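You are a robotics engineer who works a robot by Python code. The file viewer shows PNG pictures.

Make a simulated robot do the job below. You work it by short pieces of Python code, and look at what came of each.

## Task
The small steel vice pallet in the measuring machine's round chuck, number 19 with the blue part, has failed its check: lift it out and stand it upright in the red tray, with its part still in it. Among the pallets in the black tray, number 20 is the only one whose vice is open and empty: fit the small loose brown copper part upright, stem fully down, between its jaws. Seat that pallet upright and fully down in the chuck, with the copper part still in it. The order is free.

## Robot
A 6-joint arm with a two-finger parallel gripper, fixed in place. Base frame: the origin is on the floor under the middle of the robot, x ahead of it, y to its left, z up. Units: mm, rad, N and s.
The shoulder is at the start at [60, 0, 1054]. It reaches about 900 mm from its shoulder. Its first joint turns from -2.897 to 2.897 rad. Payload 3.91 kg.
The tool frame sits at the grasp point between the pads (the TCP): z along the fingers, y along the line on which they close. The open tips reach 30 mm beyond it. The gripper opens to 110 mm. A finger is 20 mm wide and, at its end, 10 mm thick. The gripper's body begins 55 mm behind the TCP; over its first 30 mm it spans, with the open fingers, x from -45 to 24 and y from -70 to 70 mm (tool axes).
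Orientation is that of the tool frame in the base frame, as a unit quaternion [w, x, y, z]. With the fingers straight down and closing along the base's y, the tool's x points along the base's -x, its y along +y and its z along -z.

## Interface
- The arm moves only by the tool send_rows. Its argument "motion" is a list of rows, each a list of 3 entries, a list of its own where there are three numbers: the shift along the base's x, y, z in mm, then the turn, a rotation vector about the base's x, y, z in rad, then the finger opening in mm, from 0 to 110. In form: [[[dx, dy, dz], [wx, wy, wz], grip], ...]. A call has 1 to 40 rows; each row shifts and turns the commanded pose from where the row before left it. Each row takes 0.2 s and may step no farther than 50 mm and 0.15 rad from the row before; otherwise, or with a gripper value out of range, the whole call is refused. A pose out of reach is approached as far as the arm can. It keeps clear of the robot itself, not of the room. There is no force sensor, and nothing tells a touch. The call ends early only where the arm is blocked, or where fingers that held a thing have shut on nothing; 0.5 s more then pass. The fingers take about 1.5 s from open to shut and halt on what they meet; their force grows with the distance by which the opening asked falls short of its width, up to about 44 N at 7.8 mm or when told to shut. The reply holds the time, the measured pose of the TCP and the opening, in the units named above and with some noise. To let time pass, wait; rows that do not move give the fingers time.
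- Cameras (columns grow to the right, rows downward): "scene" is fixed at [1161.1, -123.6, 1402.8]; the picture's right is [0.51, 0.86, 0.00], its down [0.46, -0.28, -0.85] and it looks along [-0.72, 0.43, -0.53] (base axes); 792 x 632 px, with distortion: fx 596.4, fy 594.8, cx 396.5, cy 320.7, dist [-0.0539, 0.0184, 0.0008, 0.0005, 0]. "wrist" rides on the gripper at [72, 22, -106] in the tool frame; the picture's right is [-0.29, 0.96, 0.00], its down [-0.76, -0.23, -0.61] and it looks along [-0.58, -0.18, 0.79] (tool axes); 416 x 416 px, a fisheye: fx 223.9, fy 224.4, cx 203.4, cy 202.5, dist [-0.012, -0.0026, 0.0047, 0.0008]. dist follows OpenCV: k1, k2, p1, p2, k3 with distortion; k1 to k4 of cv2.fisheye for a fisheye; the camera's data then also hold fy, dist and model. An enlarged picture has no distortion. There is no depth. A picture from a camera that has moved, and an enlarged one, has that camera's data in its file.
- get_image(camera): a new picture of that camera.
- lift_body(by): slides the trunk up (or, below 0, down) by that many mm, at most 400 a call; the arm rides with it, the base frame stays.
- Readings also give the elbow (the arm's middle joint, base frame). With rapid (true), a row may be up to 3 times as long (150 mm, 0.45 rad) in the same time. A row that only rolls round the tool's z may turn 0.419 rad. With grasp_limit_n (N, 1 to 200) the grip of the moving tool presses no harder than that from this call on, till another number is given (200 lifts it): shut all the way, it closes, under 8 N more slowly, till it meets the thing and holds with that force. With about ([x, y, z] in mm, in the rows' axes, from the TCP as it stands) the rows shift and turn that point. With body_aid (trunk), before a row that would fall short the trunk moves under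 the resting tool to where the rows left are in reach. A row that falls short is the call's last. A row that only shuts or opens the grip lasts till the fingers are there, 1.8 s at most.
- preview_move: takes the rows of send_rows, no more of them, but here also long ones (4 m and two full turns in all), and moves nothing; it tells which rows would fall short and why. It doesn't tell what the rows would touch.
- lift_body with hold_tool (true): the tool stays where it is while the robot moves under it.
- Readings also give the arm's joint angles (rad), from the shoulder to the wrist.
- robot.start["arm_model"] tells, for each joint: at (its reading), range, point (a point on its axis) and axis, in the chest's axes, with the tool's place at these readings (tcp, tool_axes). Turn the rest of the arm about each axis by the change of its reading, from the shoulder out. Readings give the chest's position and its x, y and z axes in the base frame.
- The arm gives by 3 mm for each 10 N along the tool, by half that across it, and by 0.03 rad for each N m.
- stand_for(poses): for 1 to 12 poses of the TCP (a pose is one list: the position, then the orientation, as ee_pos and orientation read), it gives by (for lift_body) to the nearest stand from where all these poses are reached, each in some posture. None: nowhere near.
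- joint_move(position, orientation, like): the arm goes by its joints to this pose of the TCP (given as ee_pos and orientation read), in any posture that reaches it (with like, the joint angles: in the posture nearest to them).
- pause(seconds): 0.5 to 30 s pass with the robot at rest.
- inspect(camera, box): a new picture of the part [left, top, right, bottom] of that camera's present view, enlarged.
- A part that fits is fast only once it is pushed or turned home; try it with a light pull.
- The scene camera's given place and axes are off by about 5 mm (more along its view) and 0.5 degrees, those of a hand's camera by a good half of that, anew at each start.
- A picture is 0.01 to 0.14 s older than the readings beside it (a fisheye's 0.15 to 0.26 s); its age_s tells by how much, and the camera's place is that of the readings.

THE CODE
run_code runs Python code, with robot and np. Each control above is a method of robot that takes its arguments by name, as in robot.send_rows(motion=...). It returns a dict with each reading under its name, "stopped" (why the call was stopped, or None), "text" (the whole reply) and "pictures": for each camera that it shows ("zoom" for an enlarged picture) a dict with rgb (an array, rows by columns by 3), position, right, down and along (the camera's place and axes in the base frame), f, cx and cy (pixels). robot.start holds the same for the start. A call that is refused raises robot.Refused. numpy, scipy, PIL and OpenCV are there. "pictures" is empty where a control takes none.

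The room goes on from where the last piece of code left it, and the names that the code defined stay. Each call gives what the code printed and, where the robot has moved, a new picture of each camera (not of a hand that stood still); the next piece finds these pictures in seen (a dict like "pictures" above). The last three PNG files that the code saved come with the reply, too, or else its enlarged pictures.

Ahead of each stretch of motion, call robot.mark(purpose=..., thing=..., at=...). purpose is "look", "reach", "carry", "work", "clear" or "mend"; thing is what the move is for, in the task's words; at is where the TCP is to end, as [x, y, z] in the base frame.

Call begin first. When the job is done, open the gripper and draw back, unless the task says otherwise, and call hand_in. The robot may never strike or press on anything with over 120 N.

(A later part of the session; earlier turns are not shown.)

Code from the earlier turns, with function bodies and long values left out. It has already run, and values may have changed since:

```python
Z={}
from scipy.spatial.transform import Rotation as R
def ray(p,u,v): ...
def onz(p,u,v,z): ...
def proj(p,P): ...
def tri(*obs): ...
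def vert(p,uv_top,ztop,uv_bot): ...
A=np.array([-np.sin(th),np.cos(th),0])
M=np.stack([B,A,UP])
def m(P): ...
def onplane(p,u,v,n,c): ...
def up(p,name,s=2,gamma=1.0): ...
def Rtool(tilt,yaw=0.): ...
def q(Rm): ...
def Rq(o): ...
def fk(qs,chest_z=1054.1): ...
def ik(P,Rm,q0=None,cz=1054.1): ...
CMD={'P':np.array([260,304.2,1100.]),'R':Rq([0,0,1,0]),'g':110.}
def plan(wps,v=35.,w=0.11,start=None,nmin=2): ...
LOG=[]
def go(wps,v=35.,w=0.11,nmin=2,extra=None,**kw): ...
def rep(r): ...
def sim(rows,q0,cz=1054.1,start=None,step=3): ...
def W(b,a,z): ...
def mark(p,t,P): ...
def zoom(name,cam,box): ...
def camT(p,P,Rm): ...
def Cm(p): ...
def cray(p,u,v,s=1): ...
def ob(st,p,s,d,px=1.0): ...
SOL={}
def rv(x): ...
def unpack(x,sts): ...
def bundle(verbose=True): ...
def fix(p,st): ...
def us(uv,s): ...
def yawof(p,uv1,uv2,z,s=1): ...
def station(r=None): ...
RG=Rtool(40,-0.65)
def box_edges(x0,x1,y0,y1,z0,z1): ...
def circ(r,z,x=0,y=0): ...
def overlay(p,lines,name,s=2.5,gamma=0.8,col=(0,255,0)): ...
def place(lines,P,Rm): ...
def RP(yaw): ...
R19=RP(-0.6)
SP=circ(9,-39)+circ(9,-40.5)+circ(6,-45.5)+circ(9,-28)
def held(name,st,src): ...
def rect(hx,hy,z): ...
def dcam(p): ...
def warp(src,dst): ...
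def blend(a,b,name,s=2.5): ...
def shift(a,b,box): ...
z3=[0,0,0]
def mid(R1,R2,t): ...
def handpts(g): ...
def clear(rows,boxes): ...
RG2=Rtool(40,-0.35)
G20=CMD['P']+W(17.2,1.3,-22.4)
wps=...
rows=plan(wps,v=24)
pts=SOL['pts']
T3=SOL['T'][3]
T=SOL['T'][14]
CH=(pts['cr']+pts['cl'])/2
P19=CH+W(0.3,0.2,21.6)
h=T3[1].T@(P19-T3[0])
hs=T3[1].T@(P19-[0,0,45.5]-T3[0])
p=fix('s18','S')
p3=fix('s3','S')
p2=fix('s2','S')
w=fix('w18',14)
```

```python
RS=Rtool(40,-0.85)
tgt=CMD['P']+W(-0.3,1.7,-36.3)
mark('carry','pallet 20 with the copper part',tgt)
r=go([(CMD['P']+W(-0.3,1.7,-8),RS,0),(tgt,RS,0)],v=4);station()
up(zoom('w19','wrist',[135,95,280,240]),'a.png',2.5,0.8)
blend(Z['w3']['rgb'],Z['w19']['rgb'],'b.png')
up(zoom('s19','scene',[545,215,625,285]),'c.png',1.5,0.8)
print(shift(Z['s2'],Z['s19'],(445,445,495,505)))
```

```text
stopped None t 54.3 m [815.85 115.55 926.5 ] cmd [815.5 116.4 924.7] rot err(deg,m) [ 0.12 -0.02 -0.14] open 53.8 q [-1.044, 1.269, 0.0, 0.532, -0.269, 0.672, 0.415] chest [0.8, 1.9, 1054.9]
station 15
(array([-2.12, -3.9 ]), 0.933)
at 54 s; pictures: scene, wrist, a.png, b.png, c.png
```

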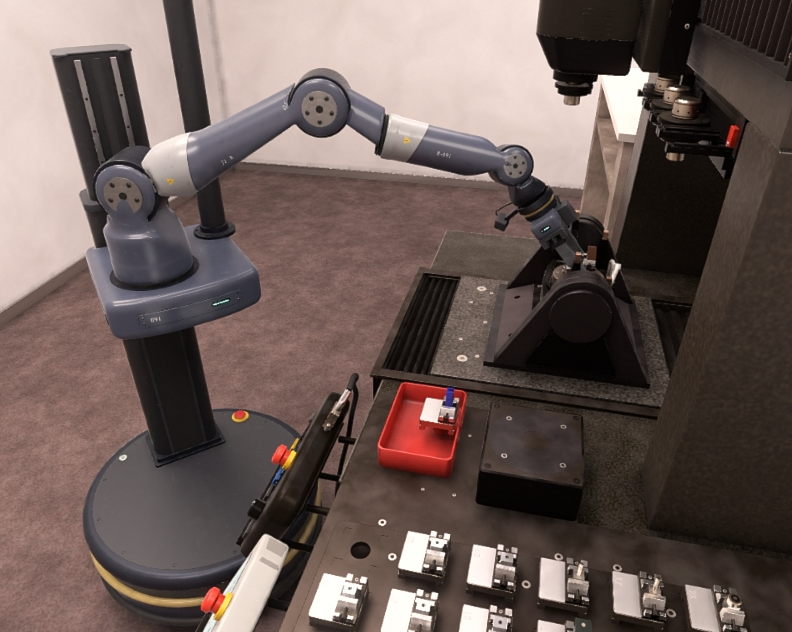

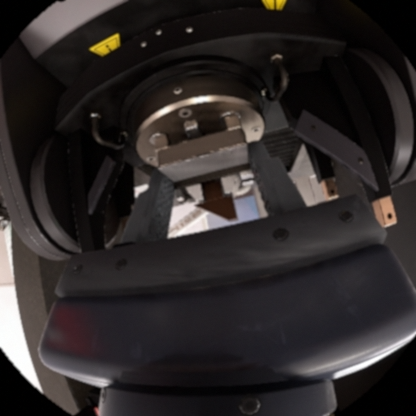

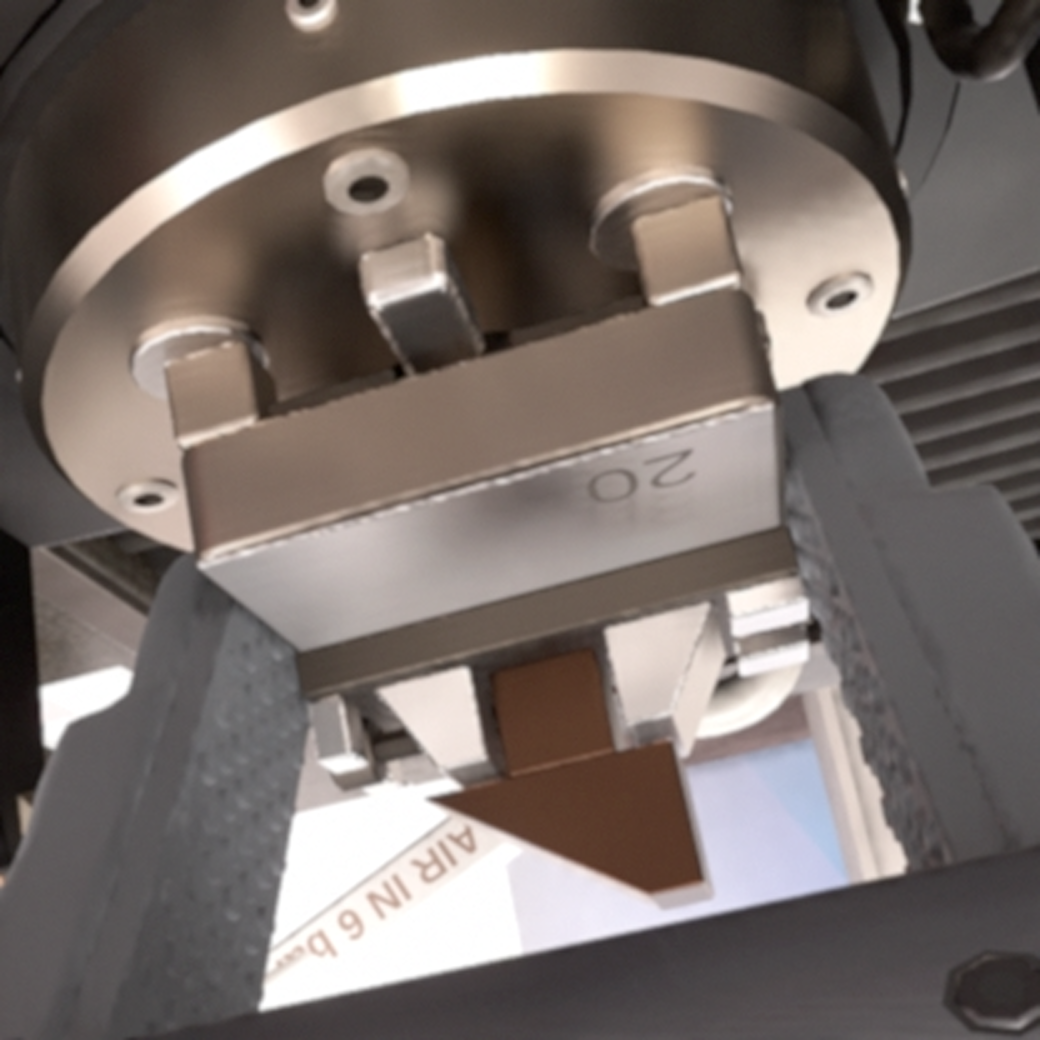

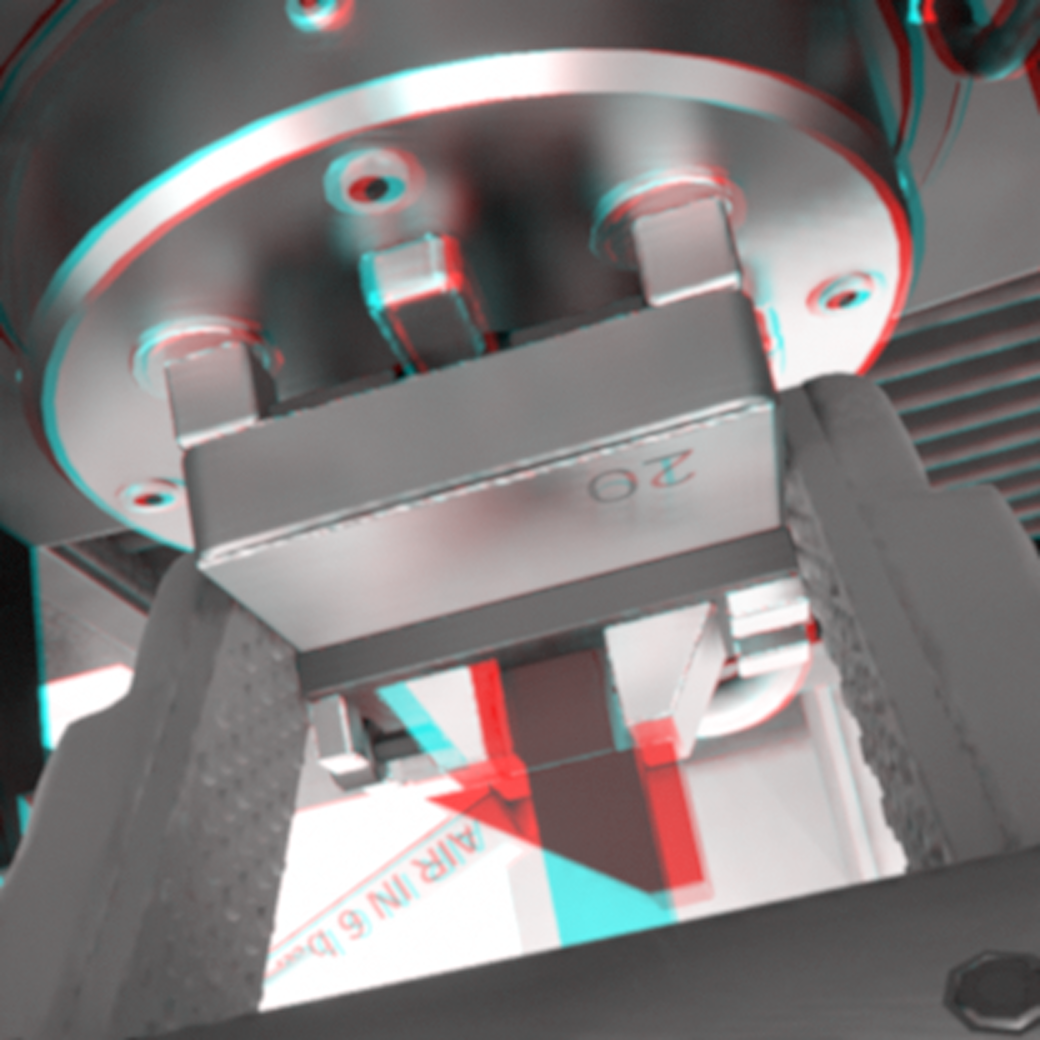

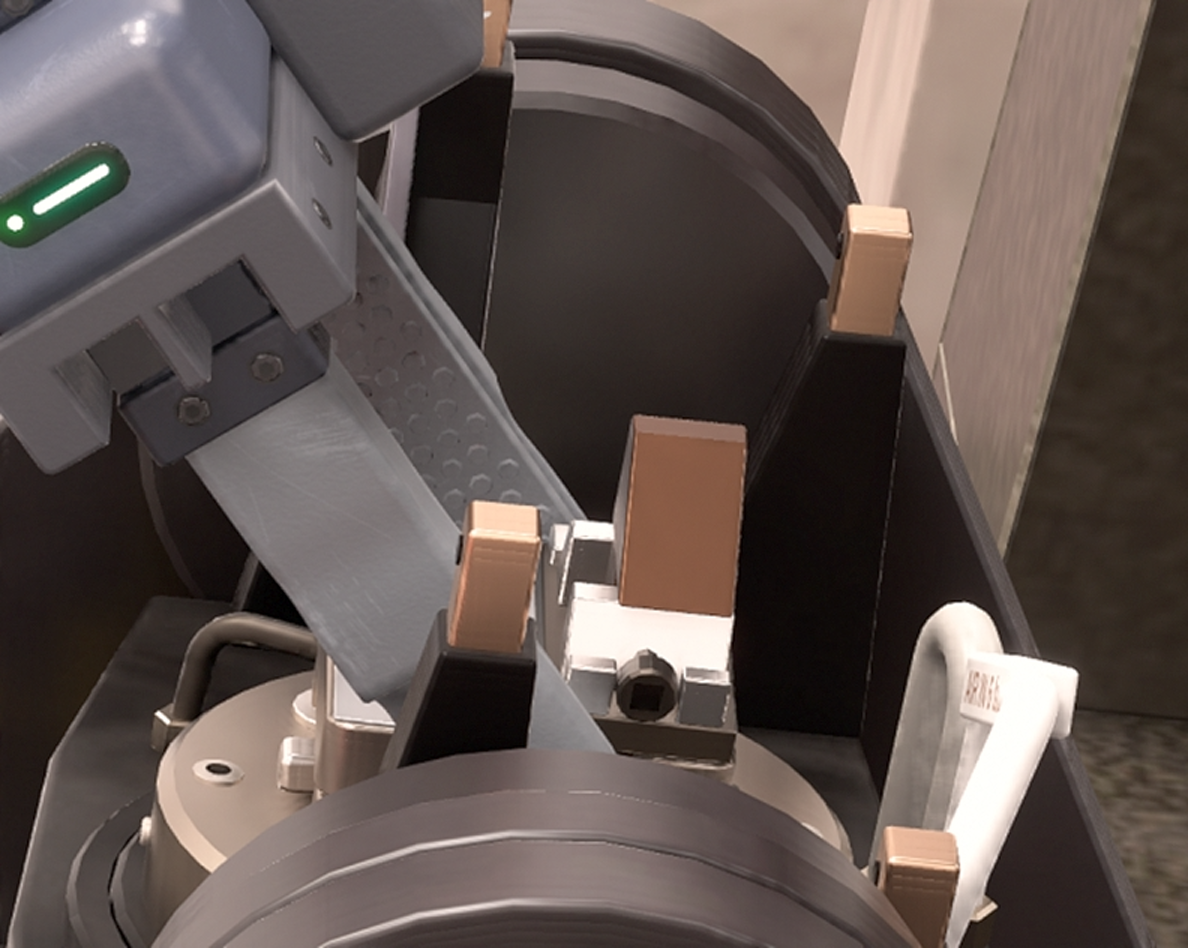

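```python
ob(15,'w19',2.5,dict(cf=(367,182),cr=(840,294),cl=(147,496),cs=(311,8)),0.9)
bundle(False);T3=SOL['T'][3];T=SOL['T'][15];print(m(T[0]+T[1]@h-T3[0]-T3[1]@h),np.degrees(m(R.from_matrix(T[1]@T3[1].T).as_rotvec())))
RS=Rtool(40,-0.65)
P_s=CMD['P']+W(0.3,-1.4,0)
mark('work','pallet 20 with the copper part',P_s-[0,0,4.5])
r=go([(P_s-[0,0,0.2],RS,0),(P_s-[0,0,4.5],RS,0)],v=1.3);station()
up(zoom('w20','wrist',[135,95,280,240]),'a.png',2.5,0.8)
blend(Z['w3']['rgb'],Z['w20']['rgb'],'b.png')
zoom('s20','scene',[545,215,625,285]);blend(Z['s2']['rgb'],Z['s20']['rgb'],'c.png',1.5)
print(shift(Z['s2'],Z['s20'],(445,445,495,505)),shift(Z['s2'],Z['s3'],(445,445,495,505)),shift(Z['w3'],Z['w20'],(130,55,180,90)))
```

```text
[0.22 1.09 0.29] [-0.06 -0.14 -0.4 ]
stopped None t 55.7 m [815.27 114.99 926.  ] cmd [815.8 115.  920.2] rot err(deg,m) [ 0.17 -0.16 -0.32] open 53.8 q [-1.04, 1.271, 0.0, 0.532, -0.264, 0.668, 0.41] chest [0.4, 1.8, 1055.0]
station 16
(array([ 0.21, -0.74]), 0.935) (array([ 1.58, -0.22]), 0.985) (array([-2.44, -0.08]), 0.99)
at 56 s; pictures: scene, wrist, a.png, b.png, c.png
```

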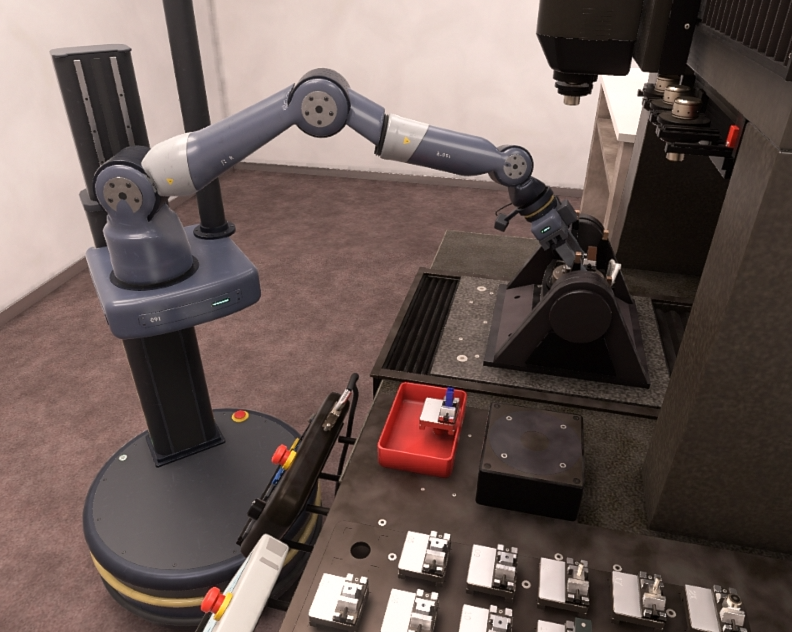

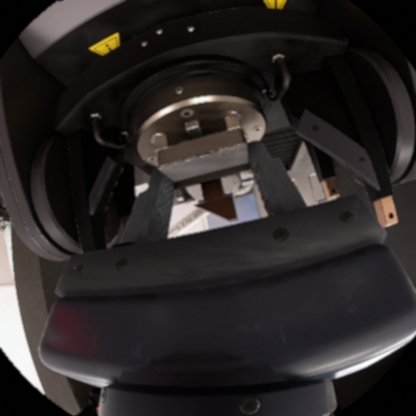

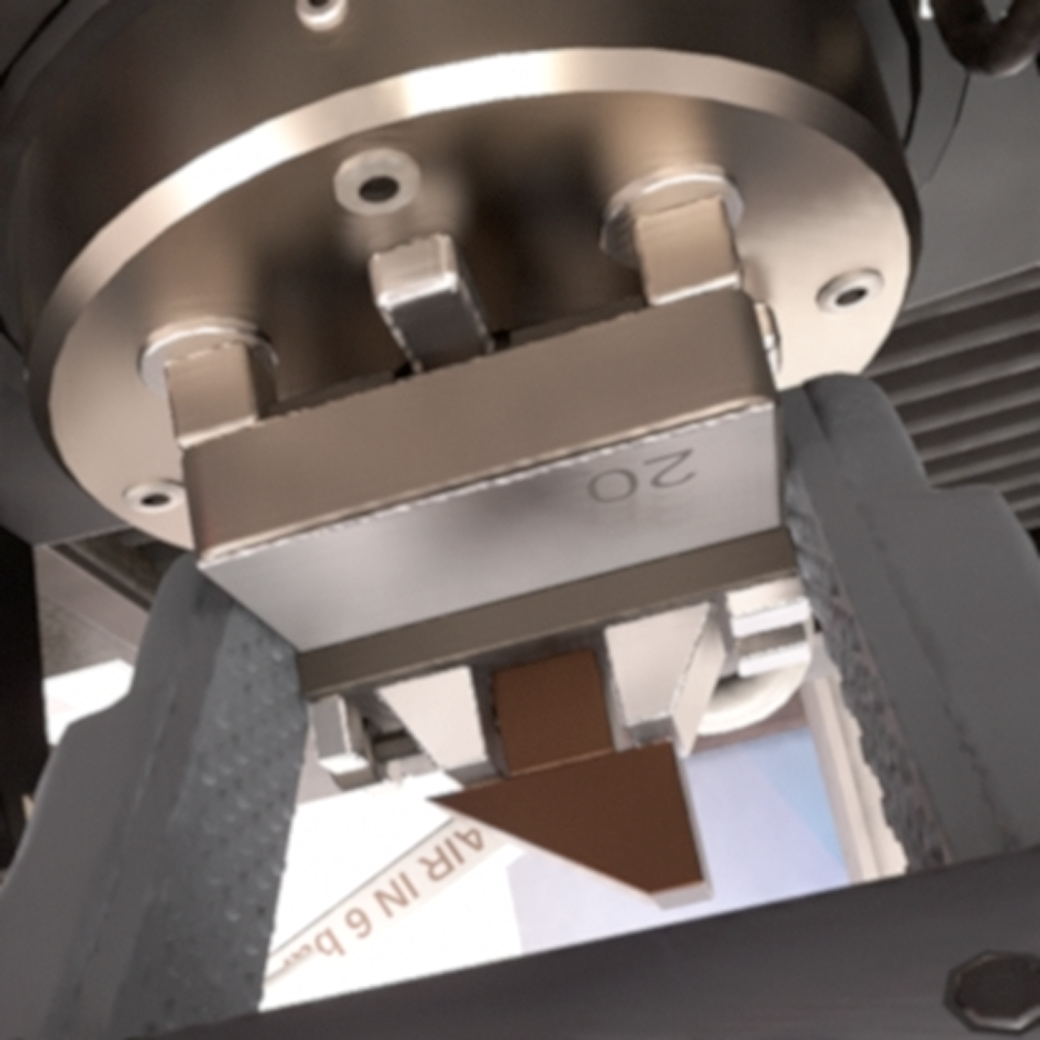

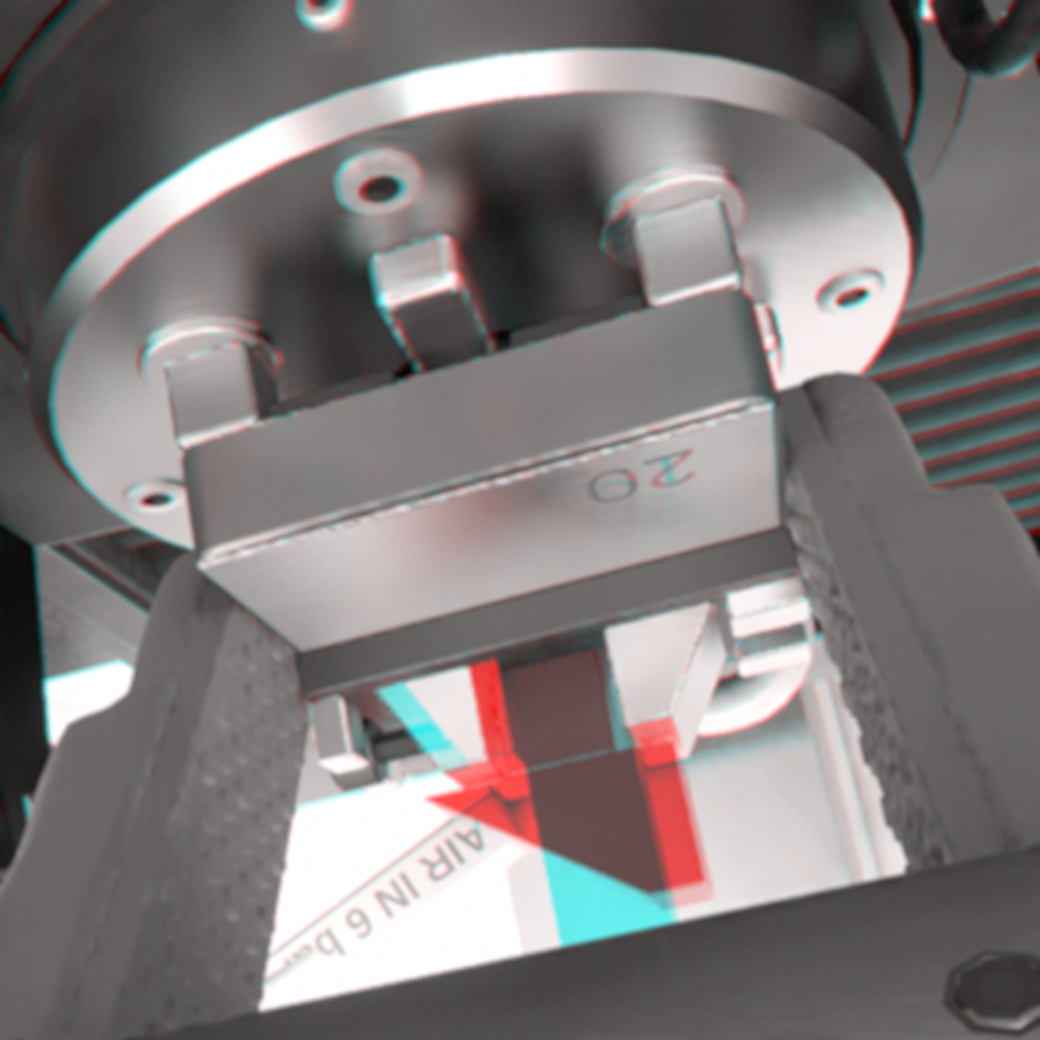

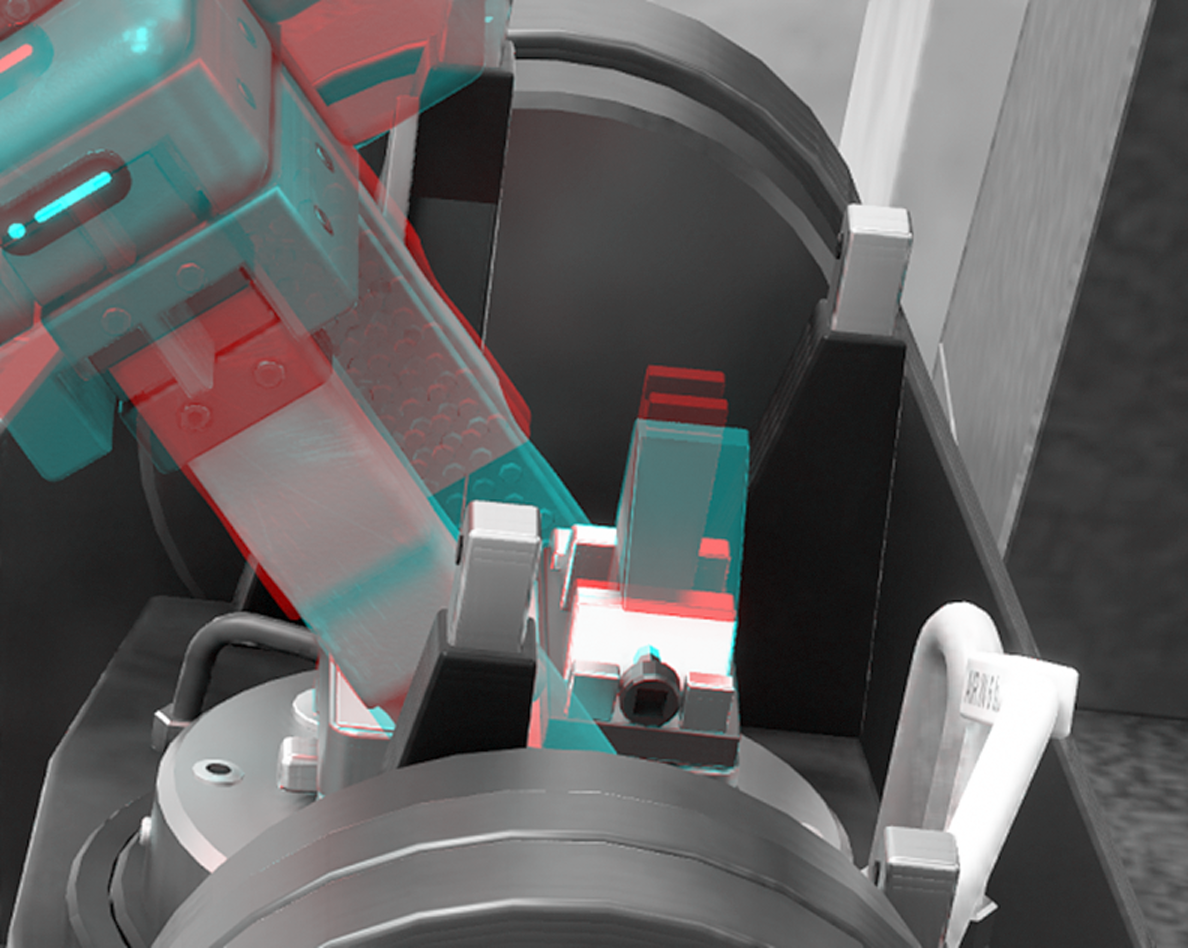

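```python
END=W(690,112,1030)
mark('clear','pallet 20 with the copper part',END)
P_r=P_s-[0,0,1.3]
st=dict(P=P_r,R=RS,g=70.)
r=go([(P_r,RS,0)],v=4,extra=[[z3,z3,70.]]+plan([(P_r+W(-26,0.3,32),RS,70),(END,RS,80)],v=24,start=st));CMD['P']=END;rep(r);station()
up(zoom('w21','wrist',[165,85,245,165]),'a.png',2.5,0.8)
up(zoom('s21','scene',[545,215,625,285]),'b.png',1.5,0.8)
up(zoom('s22','scene',[400,375,480,455]),'c.png',1.5,1)
print('p20 vs p19 seat',shift(Z['s2'],Z['s21'],(445,445,495,505)),'cu',shift(Z['s20'],Z['s21'],(420,275,505,415)),'p19',shift(Z['s8'],Z['s22'],(420,290,500,370)))
```

```text
stopped None t 59.6 m [ 689.93  112.   1032.  ] cmd [815.8 115.  923.4] rot err(deg,m) [ 0.03  0.25 -0.15] open 79.7 q [-1.091, 0.775, 0.0, 1.154, -0.363, 0.571, 0.548] chest [-0.6, 1.2, 1053.7]
stopped None t 59.6 m [ 689.93  112.   1032.  ] cmd [ 690.  112. 1030.] rot err(deg,m) [ 0.03  0.25 -0.15] open 79.7 q [-1.091, 0.775, 0.0, 1.154, -0.363, 0.571, 0.548] chest [-0.6, 1.2, 1053.7]
station 17
p20 vs p19 seat (array([-3.01, -0.67]), 0.943) cu (array([-3.17,  0.06]), 0.99) p19 (array([ 0.05, -0.04]), 0.995)
at 60 s; pictures: scene, wrist, a.png, b.png, c.png
```

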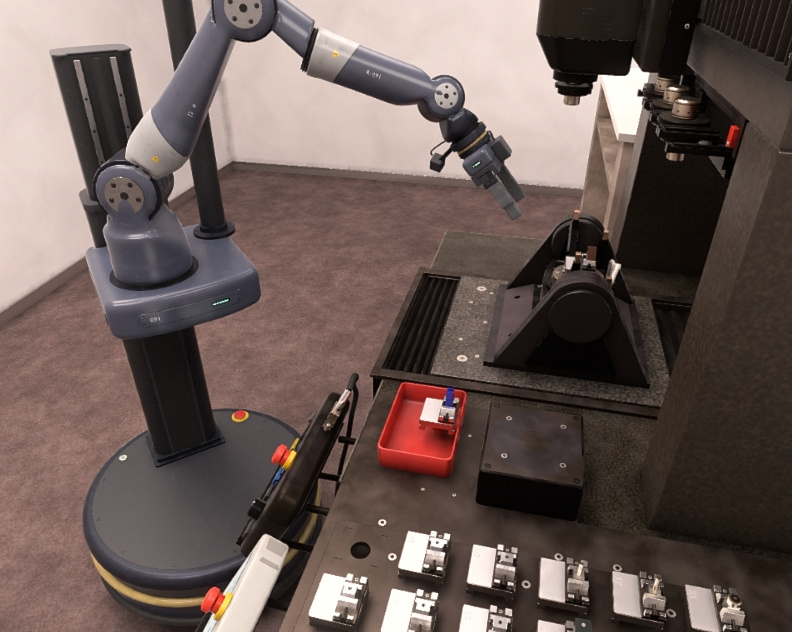

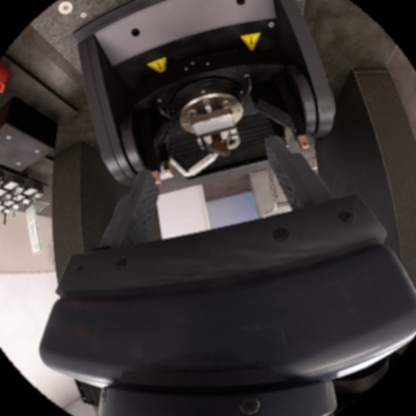

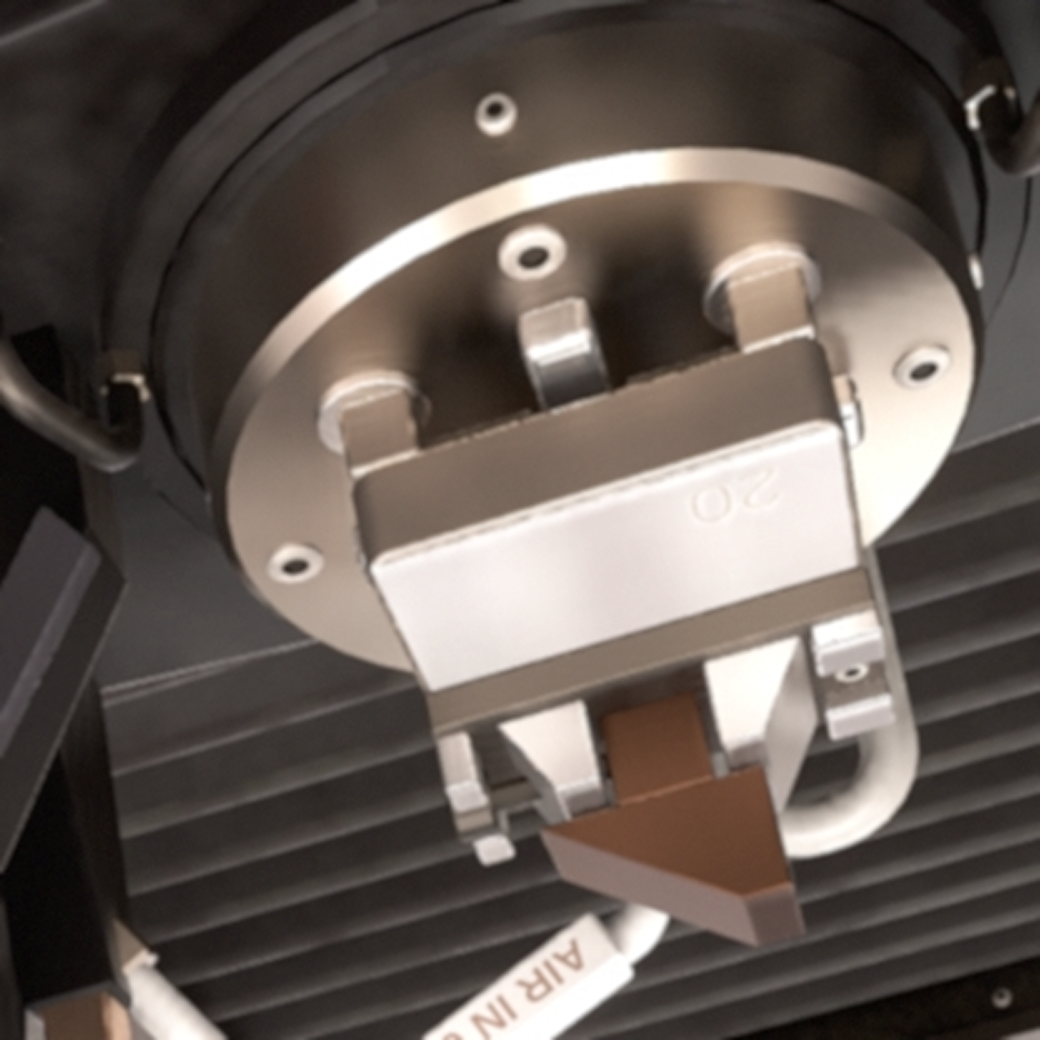

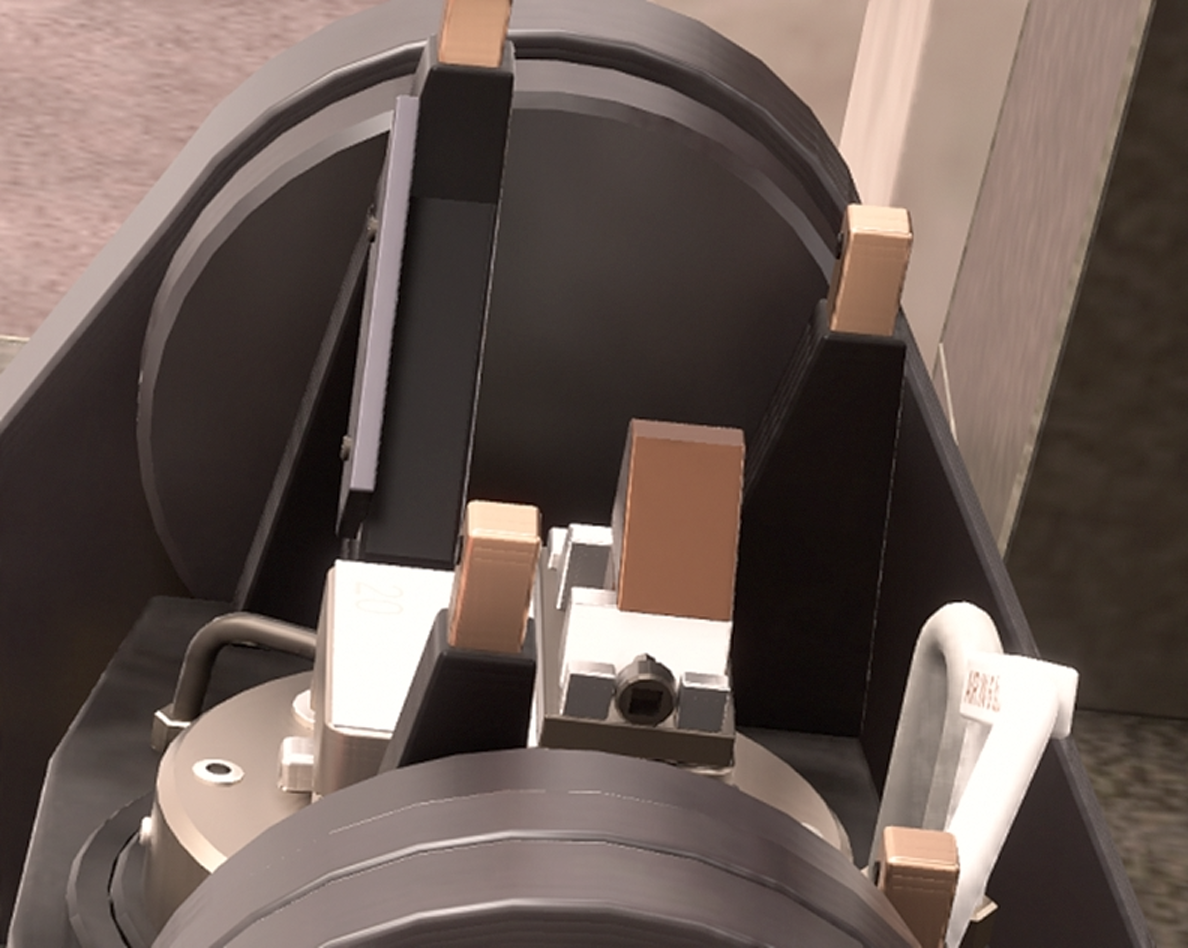

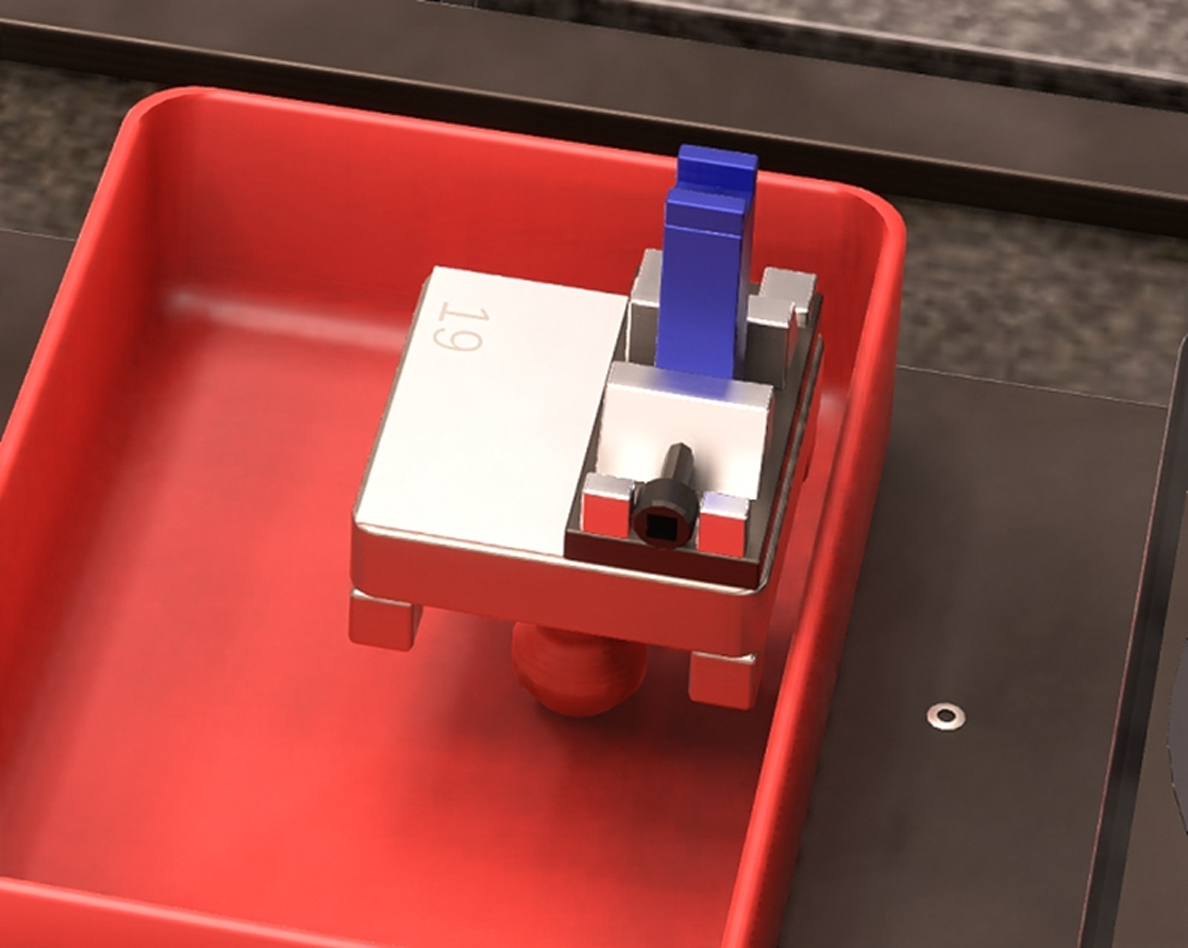

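Request:
hand_in()

```text
Handed in.
```

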